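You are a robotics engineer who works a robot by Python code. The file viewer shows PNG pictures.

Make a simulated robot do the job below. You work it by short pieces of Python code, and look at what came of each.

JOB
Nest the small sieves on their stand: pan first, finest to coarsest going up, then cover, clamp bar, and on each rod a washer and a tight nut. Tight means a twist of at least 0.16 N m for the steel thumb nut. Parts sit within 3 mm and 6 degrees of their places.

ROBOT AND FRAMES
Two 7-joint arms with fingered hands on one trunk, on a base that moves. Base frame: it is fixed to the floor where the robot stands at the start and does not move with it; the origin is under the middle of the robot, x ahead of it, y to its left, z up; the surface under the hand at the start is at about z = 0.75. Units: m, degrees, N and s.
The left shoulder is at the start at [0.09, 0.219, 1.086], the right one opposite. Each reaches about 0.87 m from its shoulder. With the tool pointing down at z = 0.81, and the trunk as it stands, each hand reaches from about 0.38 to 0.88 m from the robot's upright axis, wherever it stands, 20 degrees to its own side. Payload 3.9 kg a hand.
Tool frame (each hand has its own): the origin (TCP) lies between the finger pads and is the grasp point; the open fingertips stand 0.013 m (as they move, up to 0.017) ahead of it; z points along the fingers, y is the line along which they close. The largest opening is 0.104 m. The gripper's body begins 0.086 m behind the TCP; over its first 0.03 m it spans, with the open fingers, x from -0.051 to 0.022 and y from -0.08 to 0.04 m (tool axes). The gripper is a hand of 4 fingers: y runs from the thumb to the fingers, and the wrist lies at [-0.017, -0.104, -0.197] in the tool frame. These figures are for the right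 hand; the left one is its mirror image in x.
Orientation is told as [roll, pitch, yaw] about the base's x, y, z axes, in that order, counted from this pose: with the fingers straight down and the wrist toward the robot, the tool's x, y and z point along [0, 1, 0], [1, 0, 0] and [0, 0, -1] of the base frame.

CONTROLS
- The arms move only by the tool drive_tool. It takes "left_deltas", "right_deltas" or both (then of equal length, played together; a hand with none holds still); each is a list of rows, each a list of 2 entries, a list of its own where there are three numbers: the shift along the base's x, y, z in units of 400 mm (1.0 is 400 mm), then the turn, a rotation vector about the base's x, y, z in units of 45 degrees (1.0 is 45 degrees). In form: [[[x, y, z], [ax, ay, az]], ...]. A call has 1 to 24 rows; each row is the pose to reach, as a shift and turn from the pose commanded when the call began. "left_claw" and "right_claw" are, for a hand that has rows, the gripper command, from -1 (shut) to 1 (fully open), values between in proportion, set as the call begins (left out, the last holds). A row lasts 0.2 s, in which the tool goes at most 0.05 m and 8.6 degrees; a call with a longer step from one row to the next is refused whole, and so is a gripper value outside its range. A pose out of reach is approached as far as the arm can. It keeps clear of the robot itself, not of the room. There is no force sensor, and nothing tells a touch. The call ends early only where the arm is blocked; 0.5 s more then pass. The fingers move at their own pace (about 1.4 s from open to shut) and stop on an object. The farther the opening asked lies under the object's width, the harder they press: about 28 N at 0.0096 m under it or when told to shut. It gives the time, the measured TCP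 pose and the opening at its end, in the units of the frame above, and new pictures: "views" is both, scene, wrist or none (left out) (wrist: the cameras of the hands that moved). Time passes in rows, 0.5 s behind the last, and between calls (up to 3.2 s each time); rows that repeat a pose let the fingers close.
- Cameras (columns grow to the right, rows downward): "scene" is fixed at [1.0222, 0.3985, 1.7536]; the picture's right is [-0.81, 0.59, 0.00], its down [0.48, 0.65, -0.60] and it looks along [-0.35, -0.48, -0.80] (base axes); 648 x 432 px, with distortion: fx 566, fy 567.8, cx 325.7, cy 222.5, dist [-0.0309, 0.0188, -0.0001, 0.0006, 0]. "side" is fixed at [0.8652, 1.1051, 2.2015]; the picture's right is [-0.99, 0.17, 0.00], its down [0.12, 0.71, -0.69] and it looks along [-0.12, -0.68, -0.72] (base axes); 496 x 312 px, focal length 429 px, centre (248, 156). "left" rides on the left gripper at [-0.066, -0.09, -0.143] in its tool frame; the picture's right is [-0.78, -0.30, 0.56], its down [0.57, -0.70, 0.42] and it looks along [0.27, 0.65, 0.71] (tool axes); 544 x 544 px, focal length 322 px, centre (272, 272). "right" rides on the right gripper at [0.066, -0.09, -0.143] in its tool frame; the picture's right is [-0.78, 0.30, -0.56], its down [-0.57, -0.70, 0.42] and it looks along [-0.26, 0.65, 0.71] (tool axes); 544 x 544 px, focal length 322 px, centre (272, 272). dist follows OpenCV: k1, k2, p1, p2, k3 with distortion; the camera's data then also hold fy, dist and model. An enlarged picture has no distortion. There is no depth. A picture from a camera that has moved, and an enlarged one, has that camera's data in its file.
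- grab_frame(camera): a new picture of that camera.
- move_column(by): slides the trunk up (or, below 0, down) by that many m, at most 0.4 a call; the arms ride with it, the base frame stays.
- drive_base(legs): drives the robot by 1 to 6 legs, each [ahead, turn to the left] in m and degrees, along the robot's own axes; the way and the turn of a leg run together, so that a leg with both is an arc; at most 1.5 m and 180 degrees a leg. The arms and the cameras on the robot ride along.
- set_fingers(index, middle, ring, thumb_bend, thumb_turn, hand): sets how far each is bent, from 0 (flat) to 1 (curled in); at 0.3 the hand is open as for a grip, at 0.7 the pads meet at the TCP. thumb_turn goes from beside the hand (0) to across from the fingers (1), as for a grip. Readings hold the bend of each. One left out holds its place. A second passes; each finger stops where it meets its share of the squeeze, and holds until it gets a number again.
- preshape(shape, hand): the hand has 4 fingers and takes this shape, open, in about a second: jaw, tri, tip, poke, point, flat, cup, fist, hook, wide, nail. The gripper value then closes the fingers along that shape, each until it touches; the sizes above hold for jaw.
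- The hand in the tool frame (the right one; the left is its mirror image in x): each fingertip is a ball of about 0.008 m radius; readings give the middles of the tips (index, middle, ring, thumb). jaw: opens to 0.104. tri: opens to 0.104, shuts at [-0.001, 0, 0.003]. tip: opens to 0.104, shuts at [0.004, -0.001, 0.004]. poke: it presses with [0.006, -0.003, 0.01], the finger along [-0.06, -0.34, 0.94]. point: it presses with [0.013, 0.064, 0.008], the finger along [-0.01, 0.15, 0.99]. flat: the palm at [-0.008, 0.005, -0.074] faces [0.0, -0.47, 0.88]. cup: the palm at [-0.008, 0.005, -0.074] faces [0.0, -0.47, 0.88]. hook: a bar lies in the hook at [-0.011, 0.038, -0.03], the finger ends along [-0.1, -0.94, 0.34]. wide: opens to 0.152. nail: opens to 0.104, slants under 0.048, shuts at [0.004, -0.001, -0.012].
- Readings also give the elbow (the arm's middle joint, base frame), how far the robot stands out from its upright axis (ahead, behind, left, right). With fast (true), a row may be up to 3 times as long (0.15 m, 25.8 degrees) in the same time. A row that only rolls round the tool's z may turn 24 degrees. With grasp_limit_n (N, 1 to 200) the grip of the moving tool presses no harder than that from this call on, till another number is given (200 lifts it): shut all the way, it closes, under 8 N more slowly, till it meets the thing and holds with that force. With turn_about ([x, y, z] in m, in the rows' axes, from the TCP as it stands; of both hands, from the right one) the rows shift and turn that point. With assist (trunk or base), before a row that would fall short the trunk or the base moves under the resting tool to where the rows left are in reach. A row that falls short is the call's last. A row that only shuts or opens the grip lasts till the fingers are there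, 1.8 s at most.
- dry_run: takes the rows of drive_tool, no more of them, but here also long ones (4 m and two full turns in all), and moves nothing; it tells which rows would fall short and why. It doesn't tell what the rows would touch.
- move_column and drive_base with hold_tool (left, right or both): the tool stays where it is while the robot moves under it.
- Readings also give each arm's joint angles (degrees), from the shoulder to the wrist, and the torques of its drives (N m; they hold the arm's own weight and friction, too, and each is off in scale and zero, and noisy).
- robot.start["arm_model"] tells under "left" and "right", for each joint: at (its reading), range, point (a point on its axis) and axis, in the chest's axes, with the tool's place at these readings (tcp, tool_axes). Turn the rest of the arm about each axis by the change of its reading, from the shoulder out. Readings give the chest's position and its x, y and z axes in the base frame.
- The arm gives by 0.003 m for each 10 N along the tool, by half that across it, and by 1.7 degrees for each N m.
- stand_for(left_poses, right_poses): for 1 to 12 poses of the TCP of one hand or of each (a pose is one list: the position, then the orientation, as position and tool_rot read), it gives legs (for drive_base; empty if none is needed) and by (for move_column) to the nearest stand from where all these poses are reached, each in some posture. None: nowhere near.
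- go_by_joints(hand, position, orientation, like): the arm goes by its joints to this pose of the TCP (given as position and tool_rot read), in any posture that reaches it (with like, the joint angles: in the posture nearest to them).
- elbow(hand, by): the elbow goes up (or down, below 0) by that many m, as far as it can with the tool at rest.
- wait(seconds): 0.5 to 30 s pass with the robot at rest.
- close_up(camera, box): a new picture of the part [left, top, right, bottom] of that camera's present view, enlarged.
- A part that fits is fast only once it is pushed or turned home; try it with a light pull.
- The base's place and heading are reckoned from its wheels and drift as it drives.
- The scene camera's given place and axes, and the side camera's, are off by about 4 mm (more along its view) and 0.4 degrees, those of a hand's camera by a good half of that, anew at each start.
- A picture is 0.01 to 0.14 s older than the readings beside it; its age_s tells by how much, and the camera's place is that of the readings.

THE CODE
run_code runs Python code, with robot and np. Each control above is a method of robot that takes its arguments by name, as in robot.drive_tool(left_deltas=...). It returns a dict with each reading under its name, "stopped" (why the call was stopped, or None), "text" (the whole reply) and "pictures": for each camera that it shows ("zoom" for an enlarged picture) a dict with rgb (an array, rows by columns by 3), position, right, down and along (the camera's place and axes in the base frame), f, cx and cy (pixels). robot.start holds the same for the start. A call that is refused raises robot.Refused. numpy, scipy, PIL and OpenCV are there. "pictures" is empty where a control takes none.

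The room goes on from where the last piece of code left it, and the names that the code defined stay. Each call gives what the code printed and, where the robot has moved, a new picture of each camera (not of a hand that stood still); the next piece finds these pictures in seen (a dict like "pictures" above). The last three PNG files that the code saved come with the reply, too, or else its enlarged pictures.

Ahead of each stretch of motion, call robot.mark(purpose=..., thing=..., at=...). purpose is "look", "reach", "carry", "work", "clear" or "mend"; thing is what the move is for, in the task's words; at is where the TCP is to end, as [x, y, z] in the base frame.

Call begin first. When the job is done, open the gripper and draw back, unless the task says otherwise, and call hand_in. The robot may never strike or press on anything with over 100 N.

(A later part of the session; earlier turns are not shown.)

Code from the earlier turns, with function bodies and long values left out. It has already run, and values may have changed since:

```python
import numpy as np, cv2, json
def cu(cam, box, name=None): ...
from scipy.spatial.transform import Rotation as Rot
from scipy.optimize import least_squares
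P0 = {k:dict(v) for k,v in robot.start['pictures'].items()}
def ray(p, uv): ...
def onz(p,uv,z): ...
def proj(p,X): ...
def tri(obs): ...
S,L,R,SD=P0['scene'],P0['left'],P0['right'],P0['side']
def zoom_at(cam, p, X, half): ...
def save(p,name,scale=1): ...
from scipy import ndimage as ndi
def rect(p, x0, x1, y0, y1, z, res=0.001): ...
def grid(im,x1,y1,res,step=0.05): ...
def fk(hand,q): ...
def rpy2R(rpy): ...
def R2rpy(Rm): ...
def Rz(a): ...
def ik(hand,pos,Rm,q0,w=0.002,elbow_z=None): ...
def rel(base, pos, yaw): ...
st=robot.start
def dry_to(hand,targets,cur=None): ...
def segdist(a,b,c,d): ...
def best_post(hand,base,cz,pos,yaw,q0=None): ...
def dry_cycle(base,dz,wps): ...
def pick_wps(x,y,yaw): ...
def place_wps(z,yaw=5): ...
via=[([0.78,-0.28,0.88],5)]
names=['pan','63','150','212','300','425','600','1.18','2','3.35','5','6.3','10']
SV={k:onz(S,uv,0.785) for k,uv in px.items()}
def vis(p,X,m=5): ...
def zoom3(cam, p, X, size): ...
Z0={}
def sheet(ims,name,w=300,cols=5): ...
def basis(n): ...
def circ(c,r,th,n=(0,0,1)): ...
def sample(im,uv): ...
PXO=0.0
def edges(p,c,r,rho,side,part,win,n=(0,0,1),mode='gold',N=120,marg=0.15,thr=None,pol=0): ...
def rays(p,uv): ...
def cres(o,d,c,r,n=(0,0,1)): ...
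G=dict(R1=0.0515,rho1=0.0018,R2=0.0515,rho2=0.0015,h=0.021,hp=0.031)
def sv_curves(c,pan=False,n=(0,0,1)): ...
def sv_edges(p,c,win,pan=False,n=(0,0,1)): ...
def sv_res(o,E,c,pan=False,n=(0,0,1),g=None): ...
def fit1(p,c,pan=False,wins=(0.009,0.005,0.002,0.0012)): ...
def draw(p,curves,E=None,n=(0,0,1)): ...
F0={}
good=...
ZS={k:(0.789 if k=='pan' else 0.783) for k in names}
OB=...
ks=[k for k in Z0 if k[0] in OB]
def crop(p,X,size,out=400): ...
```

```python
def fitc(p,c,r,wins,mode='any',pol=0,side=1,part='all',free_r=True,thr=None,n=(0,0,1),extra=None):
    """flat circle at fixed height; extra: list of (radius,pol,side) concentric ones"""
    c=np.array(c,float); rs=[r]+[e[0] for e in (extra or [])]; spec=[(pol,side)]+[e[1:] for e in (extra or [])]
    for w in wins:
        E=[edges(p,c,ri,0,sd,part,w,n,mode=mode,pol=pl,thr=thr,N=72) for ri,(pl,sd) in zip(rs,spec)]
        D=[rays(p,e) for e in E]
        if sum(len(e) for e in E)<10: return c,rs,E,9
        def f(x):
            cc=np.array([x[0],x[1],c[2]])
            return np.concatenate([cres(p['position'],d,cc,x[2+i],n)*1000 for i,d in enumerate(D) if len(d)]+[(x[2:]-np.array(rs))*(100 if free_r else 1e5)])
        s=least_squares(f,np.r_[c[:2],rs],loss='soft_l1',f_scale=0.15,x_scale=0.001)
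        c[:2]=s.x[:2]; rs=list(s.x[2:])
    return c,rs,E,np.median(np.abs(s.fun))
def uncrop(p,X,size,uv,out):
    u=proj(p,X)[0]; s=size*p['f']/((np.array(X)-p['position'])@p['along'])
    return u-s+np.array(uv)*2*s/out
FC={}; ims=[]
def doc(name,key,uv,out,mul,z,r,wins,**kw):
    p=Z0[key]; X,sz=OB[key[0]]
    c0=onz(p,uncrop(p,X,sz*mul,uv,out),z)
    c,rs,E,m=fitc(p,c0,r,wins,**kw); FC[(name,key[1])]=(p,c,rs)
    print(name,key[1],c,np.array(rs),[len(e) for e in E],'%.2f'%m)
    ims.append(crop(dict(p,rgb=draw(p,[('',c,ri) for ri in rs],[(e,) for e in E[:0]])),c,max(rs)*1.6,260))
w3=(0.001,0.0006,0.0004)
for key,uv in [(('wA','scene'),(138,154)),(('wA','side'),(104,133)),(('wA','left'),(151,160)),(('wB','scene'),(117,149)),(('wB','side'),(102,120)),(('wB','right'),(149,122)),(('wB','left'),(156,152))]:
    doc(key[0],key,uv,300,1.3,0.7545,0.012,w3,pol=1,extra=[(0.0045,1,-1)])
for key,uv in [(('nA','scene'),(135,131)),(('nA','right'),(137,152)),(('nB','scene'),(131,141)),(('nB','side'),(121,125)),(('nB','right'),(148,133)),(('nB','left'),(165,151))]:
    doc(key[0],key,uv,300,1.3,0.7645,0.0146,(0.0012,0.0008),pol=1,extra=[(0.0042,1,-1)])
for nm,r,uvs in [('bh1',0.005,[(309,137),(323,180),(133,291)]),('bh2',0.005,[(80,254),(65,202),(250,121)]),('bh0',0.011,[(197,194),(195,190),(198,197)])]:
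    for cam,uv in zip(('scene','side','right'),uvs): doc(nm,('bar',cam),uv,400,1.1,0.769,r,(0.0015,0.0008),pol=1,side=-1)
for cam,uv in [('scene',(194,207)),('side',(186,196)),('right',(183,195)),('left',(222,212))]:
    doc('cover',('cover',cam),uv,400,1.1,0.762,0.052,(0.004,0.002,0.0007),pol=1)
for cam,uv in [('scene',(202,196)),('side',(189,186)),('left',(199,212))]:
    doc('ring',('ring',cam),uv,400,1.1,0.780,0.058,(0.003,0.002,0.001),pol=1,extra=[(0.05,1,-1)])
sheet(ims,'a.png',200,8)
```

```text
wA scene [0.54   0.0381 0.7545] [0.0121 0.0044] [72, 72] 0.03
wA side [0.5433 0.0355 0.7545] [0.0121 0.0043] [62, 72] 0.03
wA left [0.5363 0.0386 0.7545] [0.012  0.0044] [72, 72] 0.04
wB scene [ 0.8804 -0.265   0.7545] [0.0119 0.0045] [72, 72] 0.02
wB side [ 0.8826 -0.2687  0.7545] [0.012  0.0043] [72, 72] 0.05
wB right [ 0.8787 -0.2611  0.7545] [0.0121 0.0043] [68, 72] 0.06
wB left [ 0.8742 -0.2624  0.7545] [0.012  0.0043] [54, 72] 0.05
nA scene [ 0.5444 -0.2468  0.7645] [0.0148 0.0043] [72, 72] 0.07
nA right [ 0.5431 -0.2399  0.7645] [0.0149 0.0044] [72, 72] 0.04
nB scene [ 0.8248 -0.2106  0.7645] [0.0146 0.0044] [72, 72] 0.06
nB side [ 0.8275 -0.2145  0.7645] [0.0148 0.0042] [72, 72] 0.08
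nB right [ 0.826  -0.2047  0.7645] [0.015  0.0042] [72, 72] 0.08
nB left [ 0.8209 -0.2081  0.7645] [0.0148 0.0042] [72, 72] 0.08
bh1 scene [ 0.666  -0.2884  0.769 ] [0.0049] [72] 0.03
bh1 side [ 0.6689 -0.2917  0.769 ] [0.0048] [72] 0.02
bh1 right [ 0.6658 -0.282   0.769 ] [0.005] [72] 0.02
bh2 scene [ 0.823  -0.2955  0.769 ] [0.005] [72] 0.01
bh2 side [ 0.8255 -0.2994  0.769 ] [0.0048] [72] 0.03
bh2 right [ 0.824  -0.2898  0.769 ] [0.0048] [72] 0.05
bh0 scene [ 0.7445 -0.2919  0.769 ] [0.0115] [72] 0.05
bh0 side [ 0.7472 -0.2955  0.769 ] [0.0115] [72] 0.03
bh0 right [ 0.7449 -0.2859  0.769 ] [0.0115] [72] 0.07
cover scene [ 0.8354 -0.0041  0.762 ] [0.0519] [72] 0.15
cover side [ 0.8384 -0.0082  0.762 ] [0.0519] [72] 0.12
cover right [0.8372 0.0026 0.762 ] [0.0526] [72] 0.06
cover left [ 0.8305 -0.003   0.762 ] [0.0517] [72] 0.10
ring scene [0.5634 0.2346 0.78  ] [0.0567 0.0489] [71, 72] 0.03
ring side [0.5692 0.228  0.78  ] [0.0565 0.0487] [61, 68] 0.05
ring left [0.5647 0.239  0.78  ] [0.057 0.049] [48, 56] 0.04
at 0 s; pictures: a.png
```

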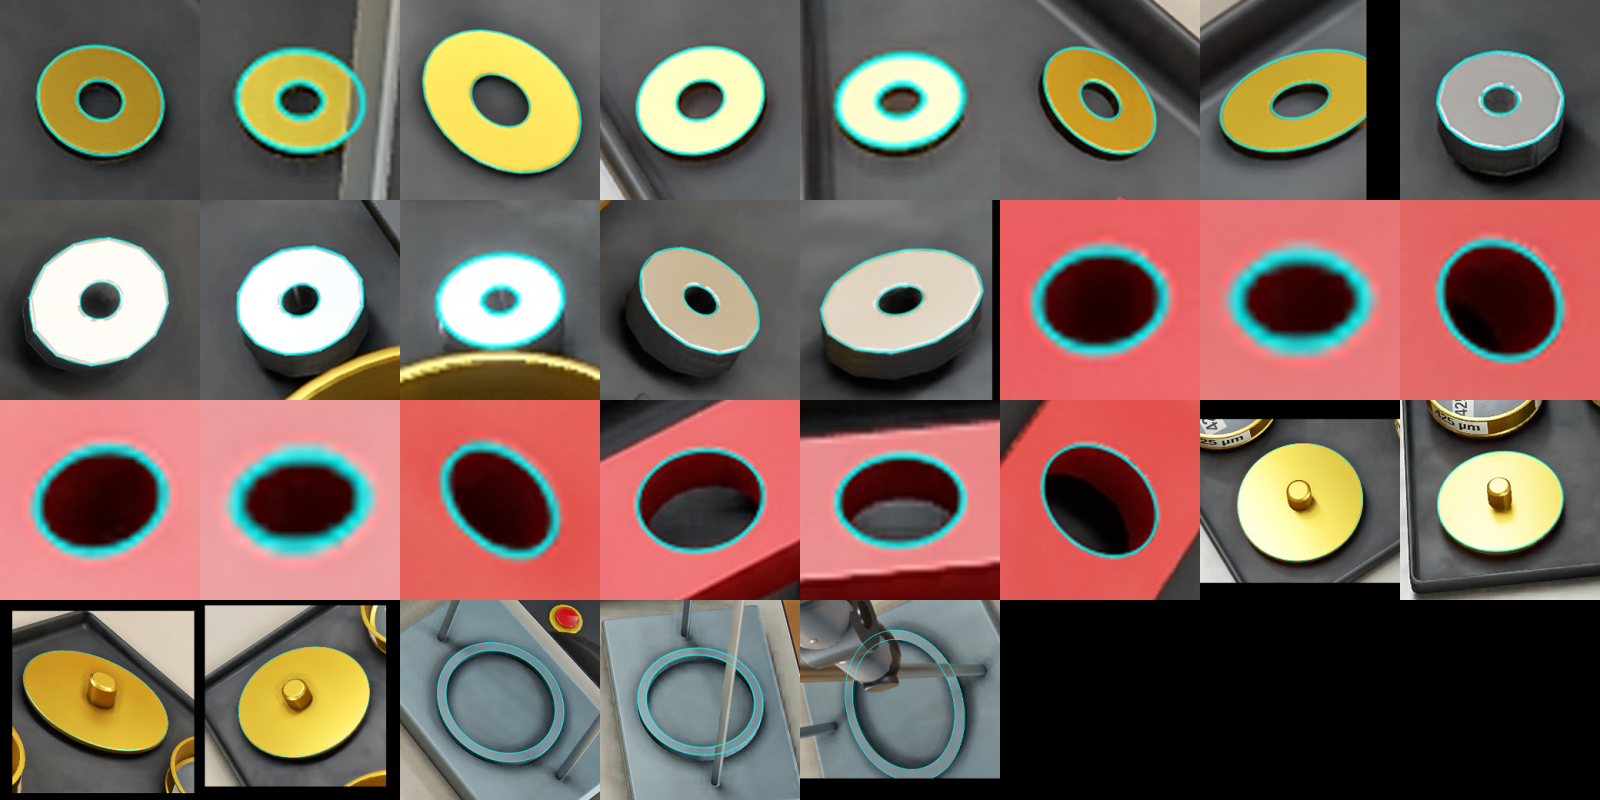

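```python
OBS=[]
def axes(p): return np.stack([p['right'],p['down'],p['along']],1)
def addobs(name,p,X,sig,grp='start',phase=0):
    d=np.array(X)-p['position']
    OBS.append(dict(f=name,cam=p['cam'],o=np.array(p['position']),d=d/np.linalg.norm(d),A=axes(p),sig=sig,grp=grp,phase=phase))
for k in good:
    addobs(k[0],Z0[k],F0[k][0],0.0003 if k[1]=='side' or k in[('150','left'),('6.3','right'),('10','right'),('425','left')] else 0.0002)
for (nm,cam),(p,c,rs) in FC.items(): addobs(nm,p,c,0.0003 if nm=='cover' else 0.00015)
for nm,key,uv,z in [('top1',('top1','scene'),(217,128),1.147),('top1',('top1','side'),(175,107),1.147),('top1',('top1','left'),(122,205),1.147),('top2',('top2','scene'),(239,153),1.147),('top2',('top2','side'),(173,124),1.147),
    ('base1',('ring','scene'),(101,84),.773),('base2',('ring','scene'),(306,326),.773),('base1',('ring','side'),(163,68),.773),('base2',('ring','side'),(215,326),.773),('base1',('ring','left'),(337,149),.773),('base2',('ring','left'),(74,248),.773)]:
    p=Z0[key]; X,sz=OB[key[0]]
    addobs(nm,p,onz(p,uncrop(p,X,sz*1.1,uv,400),z),0.0003 if nm[0]=='t' else 0.001)
PT={}
for o in OBS:
    if o['f'] not in PT:
        rs=[(q['o'],q['d']) for q in OBS if q['f']==o['f']]
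        A=sum(np.eye(3)-np.outer(d,d) for _,d in rs); PT[o['f']]=np.linalg.solve(A,sum((np.eye(3)-np.outer(d,d))@oo for oo,d in rs))
CAL={c:np.zeros(6) for c in('scene','side','right','left')}; ODO={}; GN={}
PRI={'scene':([0.003,0.003,0.006],0.3),'side':([0.003,0.003,0.006],0.3),'right':([0.0015,0.0015,0.003],0.18),'left':([0.0015,0.0015,0.003],0.18)}
POSE_SIG=(0.0008,0.08)
def ba(verbose=True):
    global PT,CAL,ODO,GN
    fs=[f for f in PT if any(o['f']==f for o in OBS)]; cams=list(CAL)
    grps=sorted({(o['cam'],o['grp']) for o in OBS if o['cam'] in('left','right')}); phs=sorted({o['phase'] for o in OBS if o['phase']})
    x0=np.concatenate([np.array([PT[f] for f in fs]).ravel(),np.array([CAL[c] for c in cams]).ravel(),np.array([GN.get(g,np.zeros(6)) for g in grps]).ravel(),np.array([ODO.get(h,np.zeros(3)) for h in phs]).ravel()])
    fi=np.array([fs.index(o['f']) for o in OBS]); ci=np.array([cams.index(o['cam']) for o in OBS])
    gi=np.array([grps.index((o['cam'],o['grp']))+1 if o['cam'] in('left','right') else 0 for o in OBS]); hi_=np.array([phs.index(o['phase'])+1 if o['phase'] else 0 for o in OBS])
    O=np.array([o['o'] for o in OBS]); D=np.array([o['d'] for o in OBS]); A=np.array([o['A'] for o in OBS]); sg=np.array([o['sig'] for o in OBS])
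    n1=3*len(fs); n2=n1+6*len(cams); n3=n2+6*len(grps)
    ix={f:i for i,f in enumerate(fs)}
    pri=np.array([np.r_[PRI[c][0],[np.radians(PRI[c][1])]*3] for c in cams]); gp=np.r_[[POSE_SIG[0]]*3,[np.radians(POSE_SIG[1])]*3]
    def res(x,parts=False):
        X=x[:n1].reshape(-1,3); Cc=x[n1:n2].reshape(-1,6); Gg=np.vstack([np.zeros(6),x[n2:n3].reshape(-1,6)]); Hh=np.vstack([np.zeros(3),x[n3:].reshape(-1,3)])
        o=O+np.einsum('nij,nj->ni',A,Cc[ci,:3])+Gg[gi,:3]
        d=Rot.from_rotvec(np.einsum('nij,nj->ni',A,Cc[ci,3:])+Gg[gi,3:]).apply(D)
        Rh=Rot.from_rotvec(np.c_[np.zeros((len(O),2)),Hh[hi_,2]]); o=Rh.apply(o)+np.c_[Hh[hi_,:2],np.zeros(len(O))]; d=Rh.apply(d)
        e=np.cross(X[fi]-o,d)
        if parts: return np.linalg.norm(e,axis=1)
        r=(e/sg[:,None]).ravel(); r=np.sign(r)*np.sqrt(2*4*(np.sqrt(1+r*r/4)-1))
        g=lambda f:X[ix[f]]
        cs=[]
        for grp in [['150','2','425'],['63','212','300','600','1.18','3.35','5','6.3','10'],['wA','wB'],['nA','nB'],['bh0','bh1','bh2'],['top1','top2'],['base1','base2']]:
            cs+= [(g(f)[2]-g(grp[0])[2])/0.0001 for f in grp[1:]]
        cs+=[(g('150')[2]-g('63')[2])/0.001]
        cs+=list((g('top1')-g('base1'))[:2]/0.0001)+list((g('top2')-g('base2'))[:2]/0.0001)+list(((g('top1')+g('top2'))/2-g('ring'))[:2]/0.0001)
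        cs+=[(np.linalg.norm(g('top1')-g('top2'))-np.linalg.norm(g('bh1')-g('bh2')))/0.0002]
        return np.concatenate([r,cs,(Cc/pri).ravel(),(Gg[1:]/gp).ravel(),(Hh[1:]/[0.03,0.03,0.05]).ravel()])
    s=least_squares(res,x0,x_scale=0.001,method='lm')
    x=s.x
    for i,f in enumerate(fs): PT[f]=x[3*i:3*i+3].copy()
    for i,c in enumerate(cams): CAL[c]=x[n1+6*i:n1+6*i+6].copy()
    for i,g in enumerate(grps): GN[g]=x[n2+6*i:n2+6*i+6].copy()
    for i,h in enumerate(phs): ODO[h]=x[n3+3*i:n3+3*i+3].copy()
    e=res(x,True); sd=np.sqrt(np.diag(np.linalg.pinv(s.jac.T@s.jac)))
    if verbose:
        print('cost %.1f n %d rms %.2f mm'%(2*s.cost,len(OBS),1000*np.sqrt((e**2).mean())), 'worst',[(OBS[i]['f'],OBS[i]['cam'],OBS[i]['grp'],round(e[i]*1000,2)) for i in np.argsort(-e)[:5]])
        for i,c in enumerate(cams): print(c,CAL[c][:3]*1000,np.degrees(CAL[c][3:]),'sd',np.round(sd[n1+6*i:n1+6*i+3]*1000,1))
        for h in phs: print('odo',h,ODO[h][:2]*1000,np.degrees(ODO[h][2]))
        if verbose>1:
            for i,f in enumerate(fs): print('%-6s'%f,PT[f],np.round(sd[3*i:3*i+3]*1000,1))
ba(2)
```

```text
cost 23.6 n 76 rms 0.26 mm worst [('base1', 'scene', 'start', np.float64(1.07)), ('base1', 'side', 'start', np.float64(0.86)), ('base2', 'side', 'start', np.float64(0.79)), ('base2', 'scene', 'start', np.float64(0.78)), ('base1', 'left', 'start', np.float64(0.77))]
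scene [ 0.3775 -0.0764  3.5949] [-0.0137  0.1598  0.1114] sd [1.5 1.6 2.7]
side [1.0713 1.3457 1.3814] [-0.0403  0.1478 -0.0364] sd [2.  1.6 4.7]
right [0.5922 0.5489 2.432 ] [ 0.0188  0.0072 -0.1218] sd [1.2 1.3 1.8]
left [-1.1096 -0.0475 -0.912 ] [ 0.2214 -0.1572  0.0902] sd [1.2 1.1 1.7]
pan    [0.6835 0.0121 0.7916] [1.4 1.2 2.1]
63     [ 0.74   -0.5848  0.7834] [2.  2.1 2.1]
150    [ 0.699  -0.1239  0.7836] [1.5 1.2 2. ]
212    [ 0.6098 -0.4589  0.7834] [1.7 1.8 2.1]
300    [ 0.8702 -0.7108  0.7834] [2.3 2.5 2.1]
425    [ 0.833  -0.1245  0.7836] [1.7 1.3 2. ]
600    [ 0.6139 -0.7152  0.7834] [2.  2.5 2.1]
1.18   [ 0.8661 -0.4545  0.7834] [2.  1.9 2.1]
2      [ 0.5711 -0.118   0.7836] [1.4 1.2 2. ]
3.35   [ 0.6119 -0.587   0.7834] [1.9 2.1 2.1]
5      [ 0.8682 -0.5826  0.7834] [2.1 2.2 2.1]
6.3    [ 0.738  -0.4568  0.7834] [1.8 1.8 2.1]
10     [ 0.7421 -0.7129  0.7834] [2.1 2.5 2.1]
wA     [0.5385 0.0404 0.7558] [1.3 1.2 2.1]
wB     [ 0.8766 -0.2623  0.7558] [1.9 1.5 2.1]
nA     [ 0.543  -0.2419  0.7679] [1.5 1.4 2.1]
nB     [ 0.8219 -0.2066  0.7679] [1.7 1.4 2.1]
bh1    [ 0.6639 -0.2831  0.7728] [1.6 1.4 2.1]
bh2    [ 0.8198 -0.2905  0.7728] [1.8 1.5 2.1]
bh0    [ 0.7419 -0.2868  0.7728] [1.7 1.5 2.1]
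cover  [ 0.8329 -0.002   0.7647] [1.6 1.3 2.1]
ring   [0.5665 0.2375 0.7898] [1.3 1.4 2. ]
top1   [0.5622 0.1596 1.1504] [1.3 1.3 1.5]
top2   [0.5708 0.3154 1.1504] [1.3 1.5 1.5]
base1  [0.5622 0.1596 0.7812] [1.3 1.3 2.2]
base2  [0.5708 0.3154 0.7812] [1.3 1.5 2.2]
at 0 s; pictures: none, as the robot has not moved
```

```python
LAST=dict(robot.start); PHASE=0
CMD={h:[np.array(LAST[h+'_position'],float),rpy2R([0,0,0])] for h in('left','right')}
def odoT():
    v=ODO.get(PHASE,np.zeros(3)); return Rz(np.degrees(v[2])),np.array([v[0],v[1],0])
def W2B(p): Rh,t=odoT(); return Rh.T@(np.array(p,float)-t)
def B2W(p): Rh,t=odoT(); return Rh@np.array(p,float)+t
def fixp(p,cam=None):
    """picture with the camera's place corrected, in world axes"""
    cam=cam or p['cam']; q=dict(p); q['cam']=cam; A=axes(p); c=CAL[cam]
    o=p['position']+A@c[:3]; A2=Rot.from_rotvec(A@c[3:]).as_matrix()@A
    if cam in('left','right'): Rh,t=odoT(); o=Rh@o+t; A2=Rh@A2
    q.update(position=o,right=A2[:,0],down=A2[:,1],along=A2[:,2],raw=p); return q
def asR(o): return rpy2R([0,0,o]) if np.isscalar(o) else (rpy2R(o) if np.ndim(o)==1 else np.array(o))
def plan(hand,wps,vmax=0.047,wmax=8.0,acc=0.02,start=None):
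    """wps: (pos, orientation[, corner radius[, speed per row]]) in the robot's reading frame -> smooth list of poses"""
    p0,Rs=start or CMD[hand]
    pts=[np.r_[p0,0,0,0]]; rad=[0]; spd=[]; KW=vmax/wmax; prev=np.zeros(3); Rp=Rs
    for w in wps:
        Rm=asR(w[1]); 
        e=R2rpy(Rm)-R2rpy(Rs); e[2]=prev[2]+((e[2]-prev[2]+180)%360-180); prev=e
        pts.append(np.r_[w[0],e*KW]); rad.append(w[2] if len(w)>2 else 0.04); spd.append(w[3] if len(w)>3 else vmax)
    pts=np.array(pts); nrm=lambda v:np.maximum(np.linalg.norm(v[...,:3],axis=-1),np.linalg.norm(v[...,3:],axis=-1))
    D=[pts[0]]; V=[spd[0]]; n=len(pts)
    def line(a,b,v):
        m=max(1,int(nrm(b-a)/0.001))
        for t in np.arange(1,m+1)/m: D.append(a+(b-a)*t); V.append(v)
    cur=pts[0]
    for i in range(1,n):
        if i==n-1 or rad[i]==0: line(cur,pts[i],spd[i-1]); cur=pts[i]; continue
        l0=max(nrm(pts[i]-pts[i-1]),1e-9); l1=max(nrm(pts[i+1]-pts[i]),1e-9)
        a=pts[i]+(pts[i-1]-pts[i])*min(rad[i]/l0,0.5 if i>1 else 0.9); b=pts[i]+(pts[i+1]-pts[i])*min(rad[i]/l1,0.5 if i<n-2 else 0.9)
        line(cur,a,spd[i-1]); m=max(2,int((nrm(pts[i]-a)+nrm(b-pts[i]))/0.001))
        for t in np.arange(1,m+1)/m: D.append((1-t)**2*a+2*t*(1-t)*pts[i]+t*t*b); V.append(spd[i-1]*(1-t)+spd[i]*t)
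        cur=b
    D=np.array(D); V=np.array(V); ds=nrm(np.diff(D,axis=0)); V[0]=V[-1]=min(0.003,V[-1])
    for i in range(1,len(V)): V[i]=min(V[i],np.sqrt(V[i-1]**2+2*acc*ds[i-1]))
    for i in range(len(V)-2,-1,-1): V[i]=min(V[i],np.sqrt(V[i+1]**2+2*acc*ds[i]))
    T=np.r_[0,np.cumsum(ds/((V[1:]+V[:-1])/2))]; N=max(1,int(np.ceil(T[-1])))
    tt=np.arange(1,N+1)/N*T[-1]; Q=np.stack([np.interp(tt,T,D[:,k]) for k in range(6)],1)
    r0=R2rpy(Rs)
    return [(q[:3],rpy2R(r0+q[3:]/KW)) for q in Q]
def rows_of(hand,path):
    p0,Rs=CMD[hand]
    return [[[float(v) for v in (p-p0)/0.4],[float(v) for v in Rot.from_matrix(Rm@Rs.T).as_rotvec(degrees=True)/45]] for p,Rm in path]
def check(hand,path):
    if len(path)>24: path=path[(len(path)-1)%2::2]
    return robot.dry_run(**{hand+'_deltas':rows_of(hand,path)})['text'].split('\n')[0]
LOG=[]
def note(r):
    global LAST
    LAST=dict(LAST); LAST.update({k:v for k,v in r.items() if k!='pictures'}); return r
def show(hand):
    r=LAST; print('t %.1f'%r['clock'],hand,np.array(r[hand+'_position']),r[hand+'_tool_rot'],'cmd',CMD[hand][0],np.round(R2rpy(CMD[hand][1]),1),'open',r[hand+'_opening'],'\n  q',r[hand+'_joint angles'],'elbow',r[hand+'_elbow'],'chest',r['chest position'],'stopped',r['stopped'])
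def resync(hand): CMD[hand]=[np.array(LAST[hand+'_position'],float),rpy2R(LAST[hand+'_tool_rot'])]
def run(hand,path,claw=None,quiet=False,**kw):
    nch=int(np.ceil(len(path)/24)); sz=int(np.ceil(len(path)/nch))
    for i in range(0,len(path),sz):
        ch=path[i:i+sz]; a={hand+'_deltas':rows_of(hand,ch)}
        if claw is not None and i==0: a[hand+'_claw']=float(claw)
        r=note(robot.drive_tool(**a,**kw)); CMD[hand]=[ch[-1][0].copy(),ch[-1][1].copy()]
        err=np.array(r[hand+'_position'])-CMD[hand][0]
        LOG.append((hand,PHASE,CMD[hand][0].copy(),R2rpy(CMD[hand][1]),np.array(r[hand+'_position']),np.array(r[hand+'_tool_rot']),r[hand+'_joint angles']))
        if r['stopped'] or np.linalg.norm(err)>0.008:
            print('!!',r['text']); show(hand); raise RuntimeError('move fell short')
    if not quiet: show(hand)
    return r
pk=plan('left',[([0.40,0.52,1.10],-22)]); print(len(pk),check('left',pk))
base=(0.12,-0.215,42)
print(' pan ',dry_cycle(base,0.14,pick_wps(0.684,0.012,30)+place_wps(0.808)+via+pick_wps(0.74,-0.585,-35)))
print(' 300 ',dry_cycle(base,0.14,pick_wps(0.87,-0.711,-35)+via+place_wps(0.91)+pick_wps(0.833,-0.124,20)))
print(' 212 ',dry_cycle(base,0.14,pick_wps(0.61,-0.459,-35)+via+place_wps(0.885)+via+pick_wps(0.614,-0.715,-35)))
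# would the parked left camera see the stand?
Rb=Rz(42); tcp=Rb@np.array([0.40,0.52,1.24])+[0.12,-0.215,0]; Ry=Rz(42-22)
Lp=dict(L,position=tcp+Ry@(L['position']-np.array(st['left_position'])),right=Ry@L['right'],down=Ry@L['down'],along=Ry@L['along'])
print(tcp,proj(Lp,[PT['ring'],PT['top1'],PT['top2']]))
```

```text
12 every row is in reach
 pan  every row is in reach
 300  every row is in reach
 212  right hand would fall short: row 1, 2, 3, 4 (row 1: joint 4, 6 at its end (1 is at the shoulder); short by 0.346 m and 55.0 degrees; another posture of the arm reaches the last pose; with assist the robot looks for a place from which the rows are in reach)
[0.0693 0.4391 1.24  ] [[ 473.6789  145.464 ]
 [ 517.4263 -109.7434]
 [ 379.9138  -14.0517]]
at 0 s; pictures: scene, side
```

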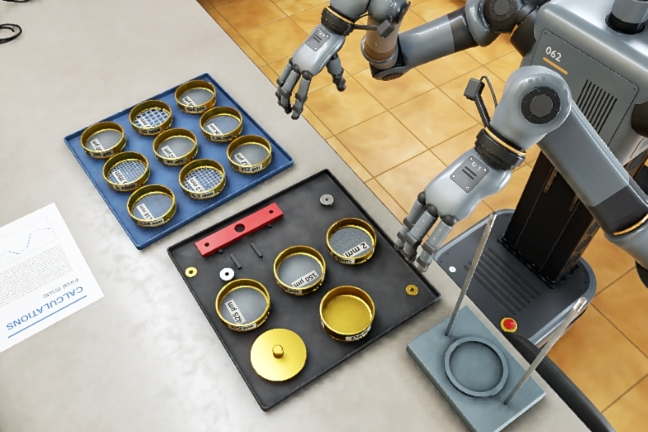

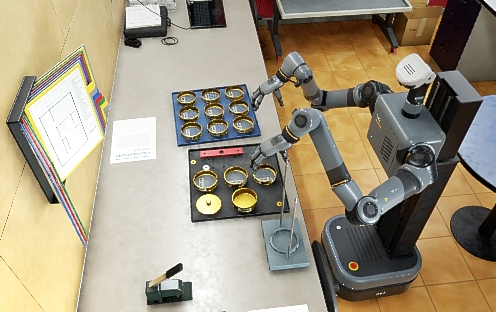

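```python
pre=[([0.68,0.0,0.88],30)]
for nm,x,y,yaws,dz in [('212',0.61,-0.459,(-35,10,55),0.14),('600',0.614,-0.715,(-35,10),0.14),('3.35',0.612,-0.587,(-35,10),0.26),('2',0.571,-0.118,(10,45),0.14)]:
    for yw in yaws:
        print(nm,yw,dry_cycle(base,dz,pre+via+pick_wps(x,y,yw)+via+place_wps(0.885+(dz-0.14)*1.2)))
pk=plan('left',[([0.40,0.52,1.10],-38)]); print(len(pk),check('left',pk))
```

```text
212 -35 every row is in reach
212 10 every row is in reach
212 55 every row is in reach
600 -35 every row is in reach
600 10 every row is in reach
3.35 -35 every row is in reach
3.35 10 every row is in reach
2 10 every row is in reach
2 45 every row is in reach
12 every row is in reach
at 0 s; pictures: scene, side
```

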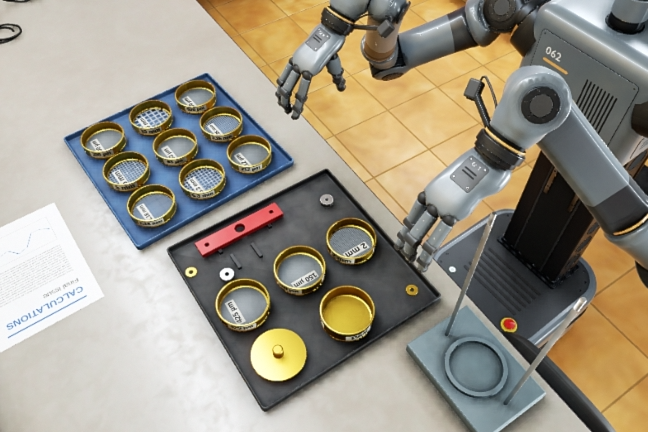

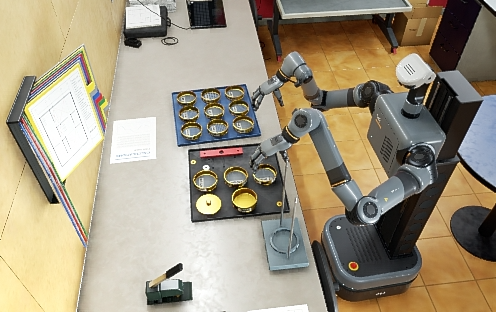

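```python
robot.mark(purpose='clear',thing='left hand, away from the rods of the stand',at=[0.40,0.52,1.24])
r=note(robot.move_column(by=0.14)); print(r['text'])
for h in CMD: CMD[h][0]=CMD[h][0]+[0,0,0.14]
pk=plan('left',[([0.40,0.52,1.24],-38)]); c=check('left',pk); print(c)
if c.startswith('every'): run('left',pk)
```

```text
clock: 2.3
left_position: [0.6107, 0.112, 1.2387]
left_tool_rot: [0.0, 0.2, -0.1]
left_opening: 0.1038
left_shape: jaw
left_bend: [0.3, 0.3, 0.3, 0.3, 0.98]
left_fingertips: [[-0.0119, 0.0588, 0.0031], [0.0115, 0.0604, 0.0043], [0.0358, 0.0599, 0.0001], [0.0007, -0.0607, 0.0013]]
left_joint angles: [73.0, 44.3, -32.0, 104.2, 55.1, -108.0, 54.6]
left_joint torques: [15.37, 4.34, 9.88, 1.35, -0.91, 0.21, 0.1]
left_elbow: [0.3504, 0.3454, 1.2063]
right_position: [0.528, -0.2988, 1.1486]
right_tool_rot: [0.0, 0.1, 0.1]
right_opening: 0.1037
right_shape: jaw
right_bend: [0.3, 0.3, 0.3, 0.3, 0.98]
right_fingertips: [[0.0117, 0.0591, 0.0029], [-0.0104, 0.0602, 0.0036], [-0.0344, 0.0609, 0.0004], [0.0003, -0.0605, 0.0013]]
right_joint angles: [32.2, 42.4, 5.1, 126.8, 44.3, -115.3, 30.0]
right_joint torques: [12.4, 7.32, 5.55, 2.58, -0.73, 0.6, 0.02]
right_elbow: [0.2429, -0.403, 1.0534]
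trunk travel left (down, up): [-0.665, 0.275]
robot x, y, heading: [-0.0004, 0.003, 0.2]
stands out: [0.688, 0.235, 0.423, 0.48]
chest position: [0.0006, -0.0009, 1.2094]
chest axes: [[1.0, 0.0, -0.0007], [0.0, 1.0, 0.0001], [0.0007, -0.0001, 1.0]]
every row is in reach
t 5.2 left [0.3992 0.521  1.24  ] [0.2, 0.0, -37.9] cmd [0.4  0.52 1.24] [  0.   0. -38.] open 0.1038 
  q [-5.3, 83.2, 52.2, 96.8, 109.5, -105.4, -25.4] elbow [0.0789, 0.512, 1.2005] chest [0.0006, 0.0007, 1.2158] stopped None
at 5 s; pictures: scene, right, left, side
```

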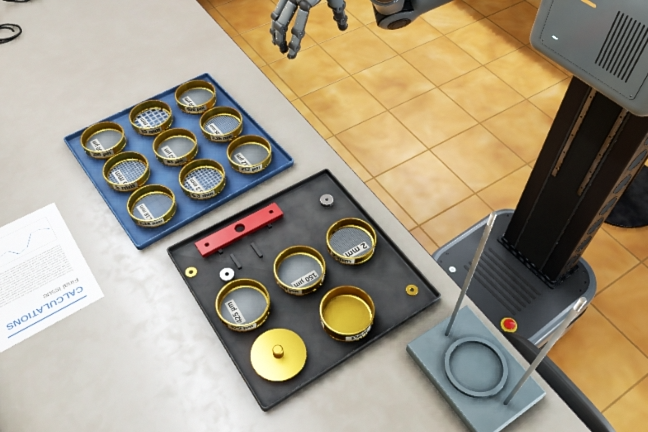

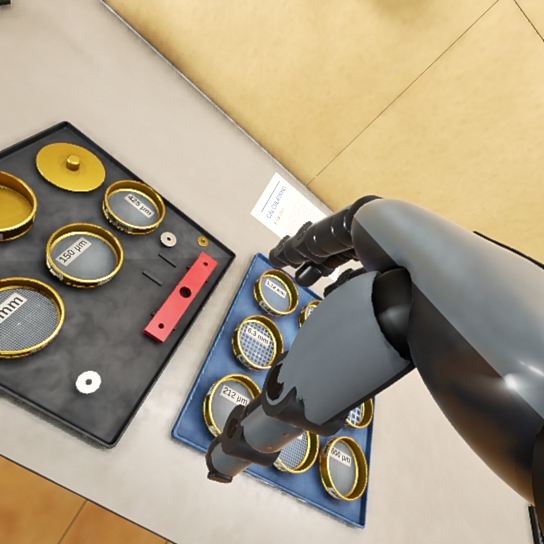

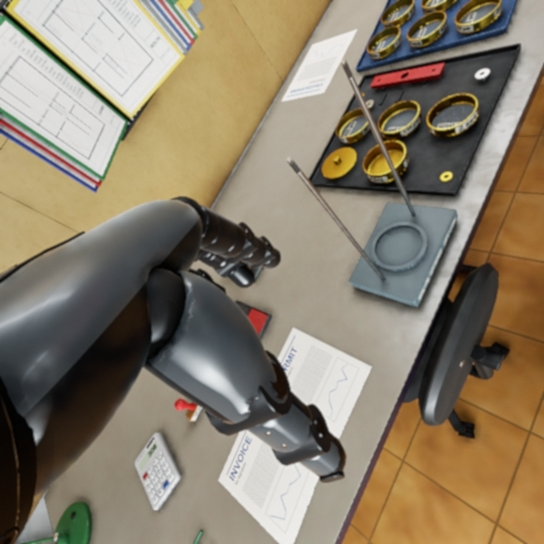

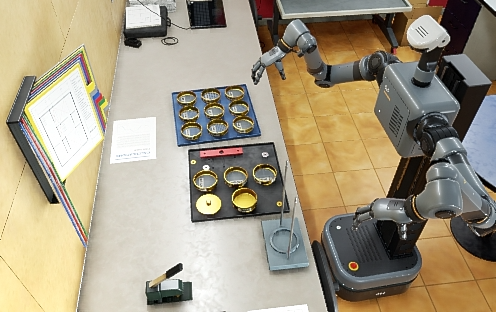

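```python
PRESENT=set(names)|{'wA','wB','nA','nB','bh0','bh1','bh2','cover','ring'}
CS={'w':(0.012,[(0.0044,1,-1)],1,0.016),'n':(0.0148,[(0.0043,1,-1)],1,0.022),'bh0':(0.0115,None,-1,0.02),'bh':(0.0049,None,-1,0.015),'cover':(0.0519,None,1,0.06),'ring':(0.056,[(0.0484,1,-1)],1,0.07)}
def cspec(f): return CS.get(f) or CS.get(f[:2]) or CS.get(f[0])
def frame(cam):
    p=dict(robot.grab_frame(camera=cam)['pictures'][cam]); p['cam']=cam; return p
def zoomW(cam,fr,X,size):
    """enlargement round the world point X, with corrected camera"""
    q=fixp(fr); d=(np.array(X)-q['position'])@q['along']; H,W=q['rgb'].shape[:2]
    uv=proj(q,X)[0]; off=np.hypot((uv[0]-q['cx'])/q['f'],(uv[1]-q['cy'])/q['f'])
    half=max(size/d*q['f']*np.sqrt(1+off**2)*max(1,W/H),W/12)
    z=dict(zoom_at(cam,q,X,min(half,W/2))); z['cam']=cam
    return fixp(z)
def rawobs(name,q,X,sig,grp):
    p=q['raw']; d=axes(p)@(axes(q).T@(np.array(X)-q['position']))
    OBS.append(dict(f=name,cam=q['cam'],o=np.array(p['position']),d=d/np.linalg.norm(d),A=axes(p),sig=sig,grp=grp,phase=PHASE if q['cam'] in('left','right') else 0))
def observe(cam,grp,feats=None,win=0.004,name='a.png',add=True):
    fr=frame(cam); q0=fixp(fr); ims=[]; out={}
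    for f in (feats or sorted(PRESENT)):
        X=PT[f]
        if not vis(q0,X,12): continue
        if f in names:
            q=zoomW(cam,fr,X-[0,0,0.01],0.066); c,E,m=fit1(q,X,f=='pan',wins=(win,win/2,0.0015,0.001)); n=[len(e[2]) for e in E]
            ok=n[0]>=30 and sum(n)>=62 and m<0.3; im=draw(q,sv_curves(c,f=='pan'),E); sz=0.075; sig=0.0002 if n[0]>50 else 0.0004
        else:
            r,ex,sd,sz=cspec(f); q=zoomW(cam,fr,X,sz+win)
            c,rs,E,m=fitc(q,X,r,(win,win/2,0.001,0.0006),pol=1,side=sd,extra=ex,free_r=False); n=[len(e) for e in E]
            ok=min(n)>=50 and m<0.2; im=draw(q,[('',c,ri) for ri in rs]); sig=0.0004 if f=='cover' else 0.0002
        if ok:
            out[f]=c
            if add: rawobs(f,q,c,sig,grp)
            ims.append(crop(dict(q,rgb=im),c,sz*1.15,260))
            print('  %-6s'%f,np.round((c-X)[:2]*1000,1),n,'%.2f'%m)
    if ims and name: sheet(ims,name,220,7)
    return out
print(LAST['stands out'])
Lq=fixp(frame('left'))
print('casters',onz(Lq,(497,352),0.03),onz(Lq,(467,430),0.03))
observe('right','up',name='a.png'); observe('left','park',name='b.png'); ba()
z=cu('left',[430,60,544,330],'c.png')
```

```text
[0.604, 0.235, 0.645, 0.479]
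casters [0.4359 0.2272 0.03  ] [0.45   0.5126 0.03  ]
  1.18   [-0.1 -0.3] [63, 32, 39] 0.23
  150    [-0.2  0. ] [66, 25, 36] 0.11
  2      [-0.5  0.2] [41, 29, 19] 0.05
  425    [-0.3 -0. ] [56, 13, 38] 0.13
  6.3    [-0.3 -0.4] [48, 31, 17] 0.18
  600    [-0.2 -0.3] [62, 26, 28] 0.19
  bh0    [-0.3 -0.2] [72] 0.05
  bh1    [-0.3 -0.2] [72] 0.10
  bh2    [-0.2 -0.1] [72] 0.04
  cover  [-0.2  0. ] [72] 0.05
  nA     [-0.4 -0.1] [72, 72] 0.06
  nB     [-0.2 -0.1] [72, 72] 0.12
  wB     [-0.3 -0.1] [72, 72] 0.06
  1.18   [-4.2  4.7] [40, 19, 23] 0.30
  150    [-3.3  3.8] [59, 11, 35] 0.18
  2      [-2.6  3.7] [61, 9, 39] 0.12
  425    [-4.   3.6] [41, 3, 19] 0.24
  cover  [-3.2  3.2] [72] 0.13
  nA     [-2.2  3.4] [72, 72] 0.14
  ring   [-1.7  2.4] [67, 72] 0.16
  wA     [-1.9  2.6] [72, 72] 0.09
cost 33.1 n 97 rms 0.24 mm worst [('base1', 'scene', 'start', np.float64(1.01)), ('base1', 'side', 'start', np.float64(0.83)), ('base2', 'left', 'start', np.float64(0.81)), ('base1', 'left', 'start', np.float64(0.8)), ('base2', 'side', 'start', np.float64(0.78))]
scene [-0.0653  0.3869  2.4183] [-0.0158  0.1634  0.1363] sd [1.3 1.3 1.7]
side [ 0.3128  1.9295 -0.5343] [-0.034   0.1569 -0.0144] sd [1.7 1.5 2.8]
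right [0.3468 0.5689 2.8539] [ 0.0218  0.0438 -0.1074] sd [1.2 1.2 1.7]
left [-1.1078 -0.5409 -1.1481] [ 0.2544 -0.2288  0.0957] sd [1.1 1.1 1.6]
at 5 s; pictures: a.png, b.png, c.png
```

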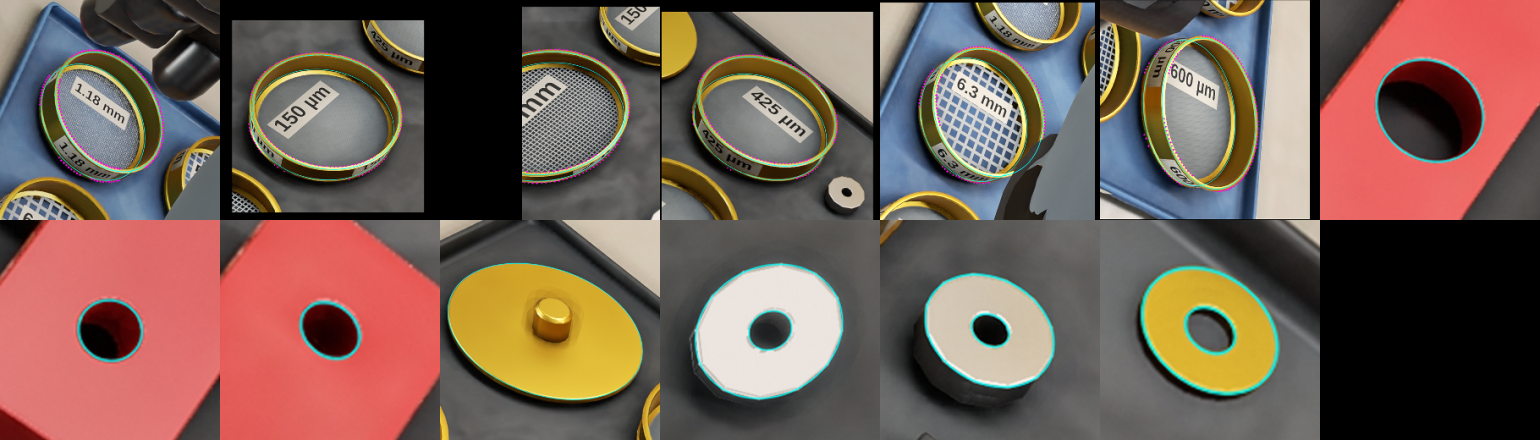

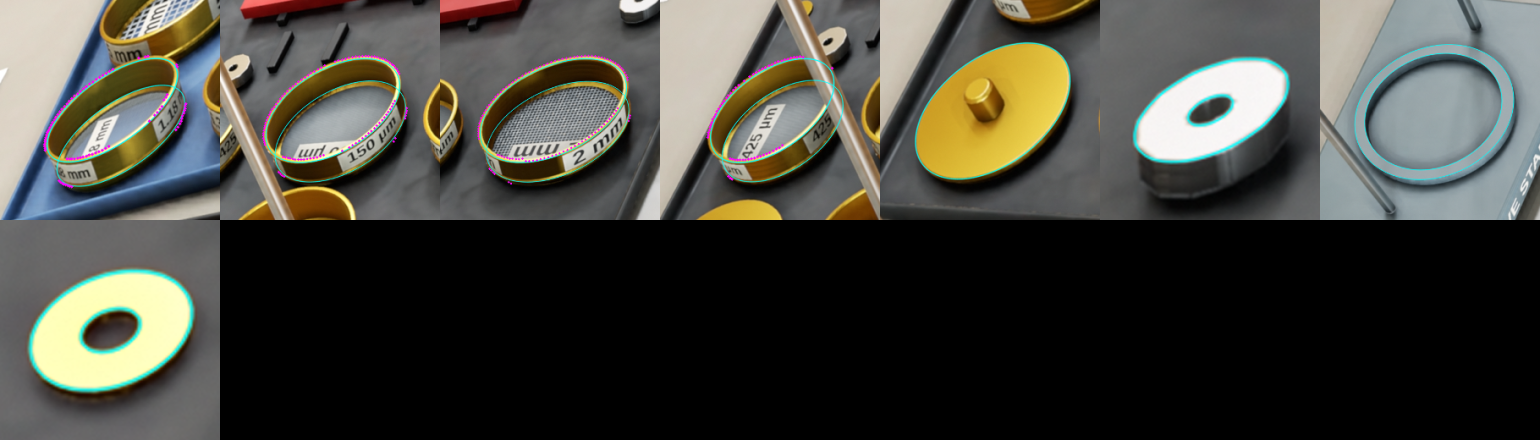

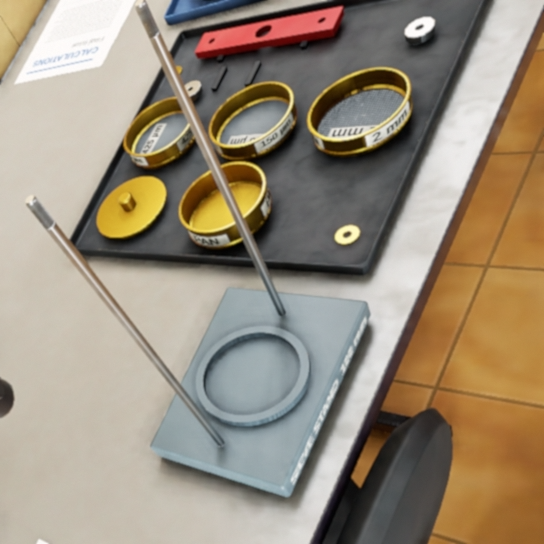

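```python
fr=frame('right'); print('cam',fr['position'],fr['position']-P0['right']['position'],Rot.from_matrix(axes(fr)@axes(P0['right']).T).as_rotvec(degrees=True))
r=note(robot.elbow(hand='left',by=0.07)); print(r['left_elbow'],r['left_position'],r['left_joint angles'],r['stands out'],r['stopped'])
if r['left_elbow'][2]>1.24:
    robot.mark(purpose='reach',thing='pan and sieves: stand between the trays and the sieve stand',at=[0.71,-0.086,1.148])
    r=note(robot.drive_base(legs=[[0,-60.8],[0.246,0],[0,102.8]])); print(r['text'])
```

```text
cam [ 0.4354 -0.2318  1.2942] [ 0.0007 -0.0004  0.1408] [-0.0107  0.0273  0.0207]
[0.0338, 0.5068, 1.2666] [0.4, 0.5211, 1.24] [-44.1, 93.3, 75.6, 93.4, 122.8, -92.1, -32.2] [0.604, 0.235, 0.642, 0.48] None
clock: 15.7
left_position: [0.0722, 0.4385, 1.2402]
left_tool_rot: [0.0, 0.1, 3.8]
left_opening: 0.1038
left_shape: jaw
left_bend: [0.3, 0.3, 0.3, 0.3, 0.98]
left_fingertips: [[-0.0119, 0.0588, 0.0031], [0.0115, 0.0604, 0.0043], [0.0358, 0.0599, 0.0001], [0.0007, -0.0607, 0.0013]]
left_joint angles: [-43.7, 93.3, 75.1, 93.3, 122.8, -92.2, -32.2]
left_joint torques: [3.29, 9.18, 10.52, -0.4, -0.15, 0.56, 0.05]
left_elbow: [-0.1908, 0.1841, 1.2695]
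right_position: [0.7123, -0.0886, 1.1482]
right_tool_rot: [0.1, 0.1, 41.7]
right_opening: 0.1036
right_shape: jaw
right_bend: [0.3, 0.3, 0.3, 0.3, 0.98]
right_fingertips: [[0.0117, 0.0591, 0.0029], [-0.0104, 0.0602, 0.0036], [-0.0344, 0.0609, 0.0004], [0.0003, -0.0605, 0.0013]]
right_joint angles: [32.1, 42.4, 5.0, 126.9, 44.3, -115.2, 30.0]
right_joint torques: [12.34, 7.08, 5.04, 2.49, -0.74, 0.72, -0.02]
right_elbow: [0.5713, -0.3534, 1.0563]
trunk travel left (down, up): [-0.664, 0.276]
robot x, y, heading: [0.1218, -0.2162, 41.7]
stands out: [0.603, 0.241, 0.642, 0.48]
chest position: [0.1211, -0.2172, 1.2097]
chest axes: [[0.7464, 0.6655, -0.0002], [-0.6655, 0.7464, 0.0003], [0.0003, -0.0001, 1.0]]
at 16 s; pictures: scene, right, left, side
```

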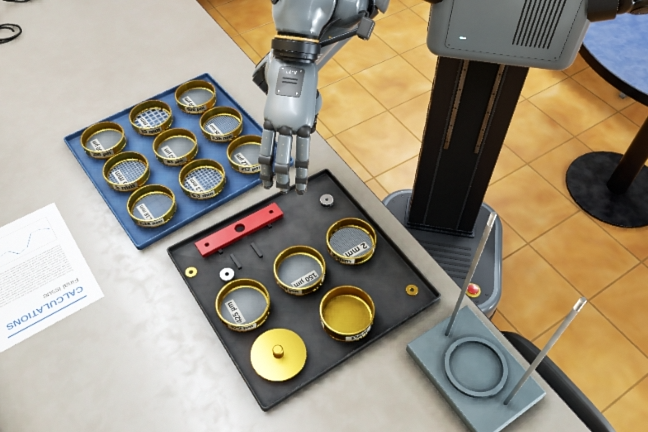

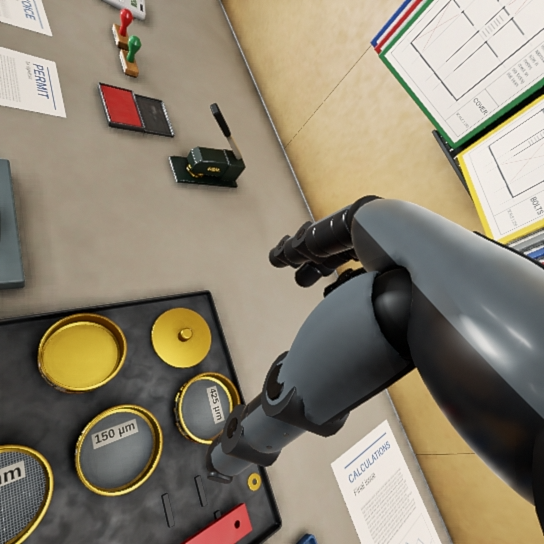

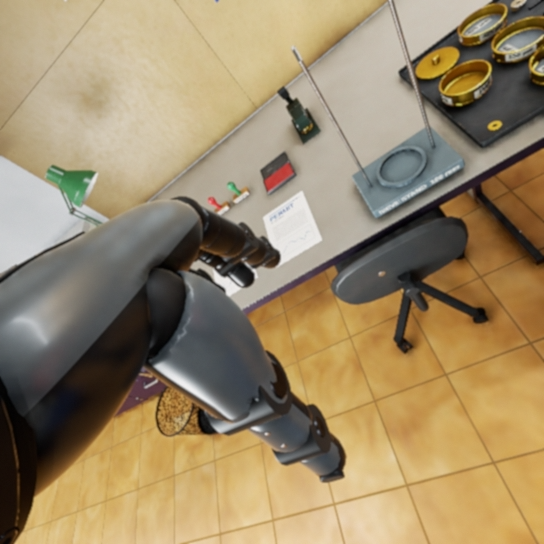

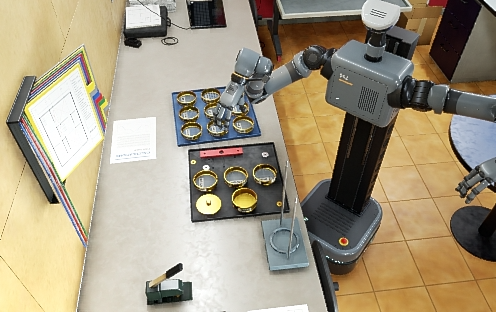

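```python
PHASE=1; ODO[1]=np.zeros(3)
for h in CMD: resync(h)
observe('right','b1',win=0.008,name='a.png'); observe('left','b1',win=0.008,name='b.png'); ba(2)
```

```text
150    [ 4.3 -8. ] [77, 31, 16] 0.09
  425    [ 4.3 -9.5] [34, 25, 31] 0.11
  bh2    [ 2.6 -9.1] [72] 0.07
  cover  [ 5.5 -9.6] [72] 0.09
  pan    [ 5.7 -7.8] [71, 40] 0.12
  150    [  6.1 -12.5] [33, 4, 38] 0.12
  425    [  6.  -13.9] [48, 12, 39] 0.26
cost 36.0 n 104 rms 0.23 mm worst [('base1', 'scene', 'start', np.float64(1.01)), ('base1', 'side', 'start', np.float64(0.83)), ('base2', 'left', 'start', np.float64(0.82)), ('base1', 'left', 'start', np.float64(0.8)), ('base2', 'side', 'start', np.float64(0.78))]
scene [0.1788 0.3334 2.4576] [-0.0152  0.1597  0.1309] sd [1.3 1.3 1.7]
side [ 0.5661  1.9186 -0.4046] [-0.0334  0.1533 -0.0198] sd [1.7 1.4 2.8]
right [0.3679 0.6118 2.6591] [ 0.0117  0.0452 -0.1181] sd [1.2 1.2 1.7]
left [-1.1605 -0.4025 -1.1589] [ 0.2255 -0.2557  0.0983] sd [1.1 1.1 1.6]
odo 1 [-5.6565  1.6107] 0.6001073966233947
pan    [0.6839 0.0124 0.7912] [1.2 1.1 1.7]
63     [ 0.7404 -0.5853  0.783 ] [1.8 1.8 1.7]
150    [ 0.6994 -0.1239  0.783 ] [1.3 1.2 1.6]
212    [ 0.6101 -0.4592  0.783 ] [1.6 1.6 1.7]
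300    [ 0.8706 -0.7115  0.783 ] [1.9 2.  1.7]
425    [ 0.8335 -0.1245  0.783 ] [1.4 1.2 1.6]
600    [ 0.6141 -0.7156  0.783 ] [1.9 2.  1.7]
1.18   [ 0.8666 -0.455   0.783 ] [1.7 1.6 1.7]
2      [ 0.5714 -0.1178  0.783 ] [1.3 1.2 1.6]
3.35   [ 0.6121 -0.5873  0.783 ] [1.7 1.8 1.7]
5      [ 0.8687 -0.5831  0.783 ] [1.8 1.8 1.7]
6.3    [ 0.7384 -0.4571  0.783 ] [1.6 1.6 1.7]
10     [ 0.7424 -0.7135  0.783 ] [1.9 2.  1.7]
wA     [0.5389 0.0407 0.7554] [1.2 1.1 1.7]
wB     [ 0.8772 -0.2624  0.7554] [1.5 1.3 1.7]
nA     [ 0.5433 -0.2419  0.7674] [1.4 1.3 1.7]
nB     [ 0.8224 -0.2067  0.7674] [1.4 1.3 1.7]
bh1    [ 0.6643 -0.2832  0.7723] [1.4 1.3 1.7]
bh2    [ 0.8203 -0.2907  0.7723] [1.5 1.4 1.7]
bh0    [ 0.7423 -0.287   0.7723] [1.4 1.3 1.7]
cover  [ 0.8335 -0.0018  0.7642] [1.3 1.1 1.7]
ring   [0.5669 0.2381 0.7894] [1.1 1.  1.6]
top1   [0.5626 0.1601 1.1504] [1.2 1.  1.4]
top2   [0.5713 0.3161 1.1504] [1.1 1.  1.4]
base1  [0.5626 0.1601 0.7809] [1.2 1.  1.9]
base2  [0.5713 0.3161 0.7809] [1.1 1.  1.9]
at 16 s; pictures: a.png, b.png
```

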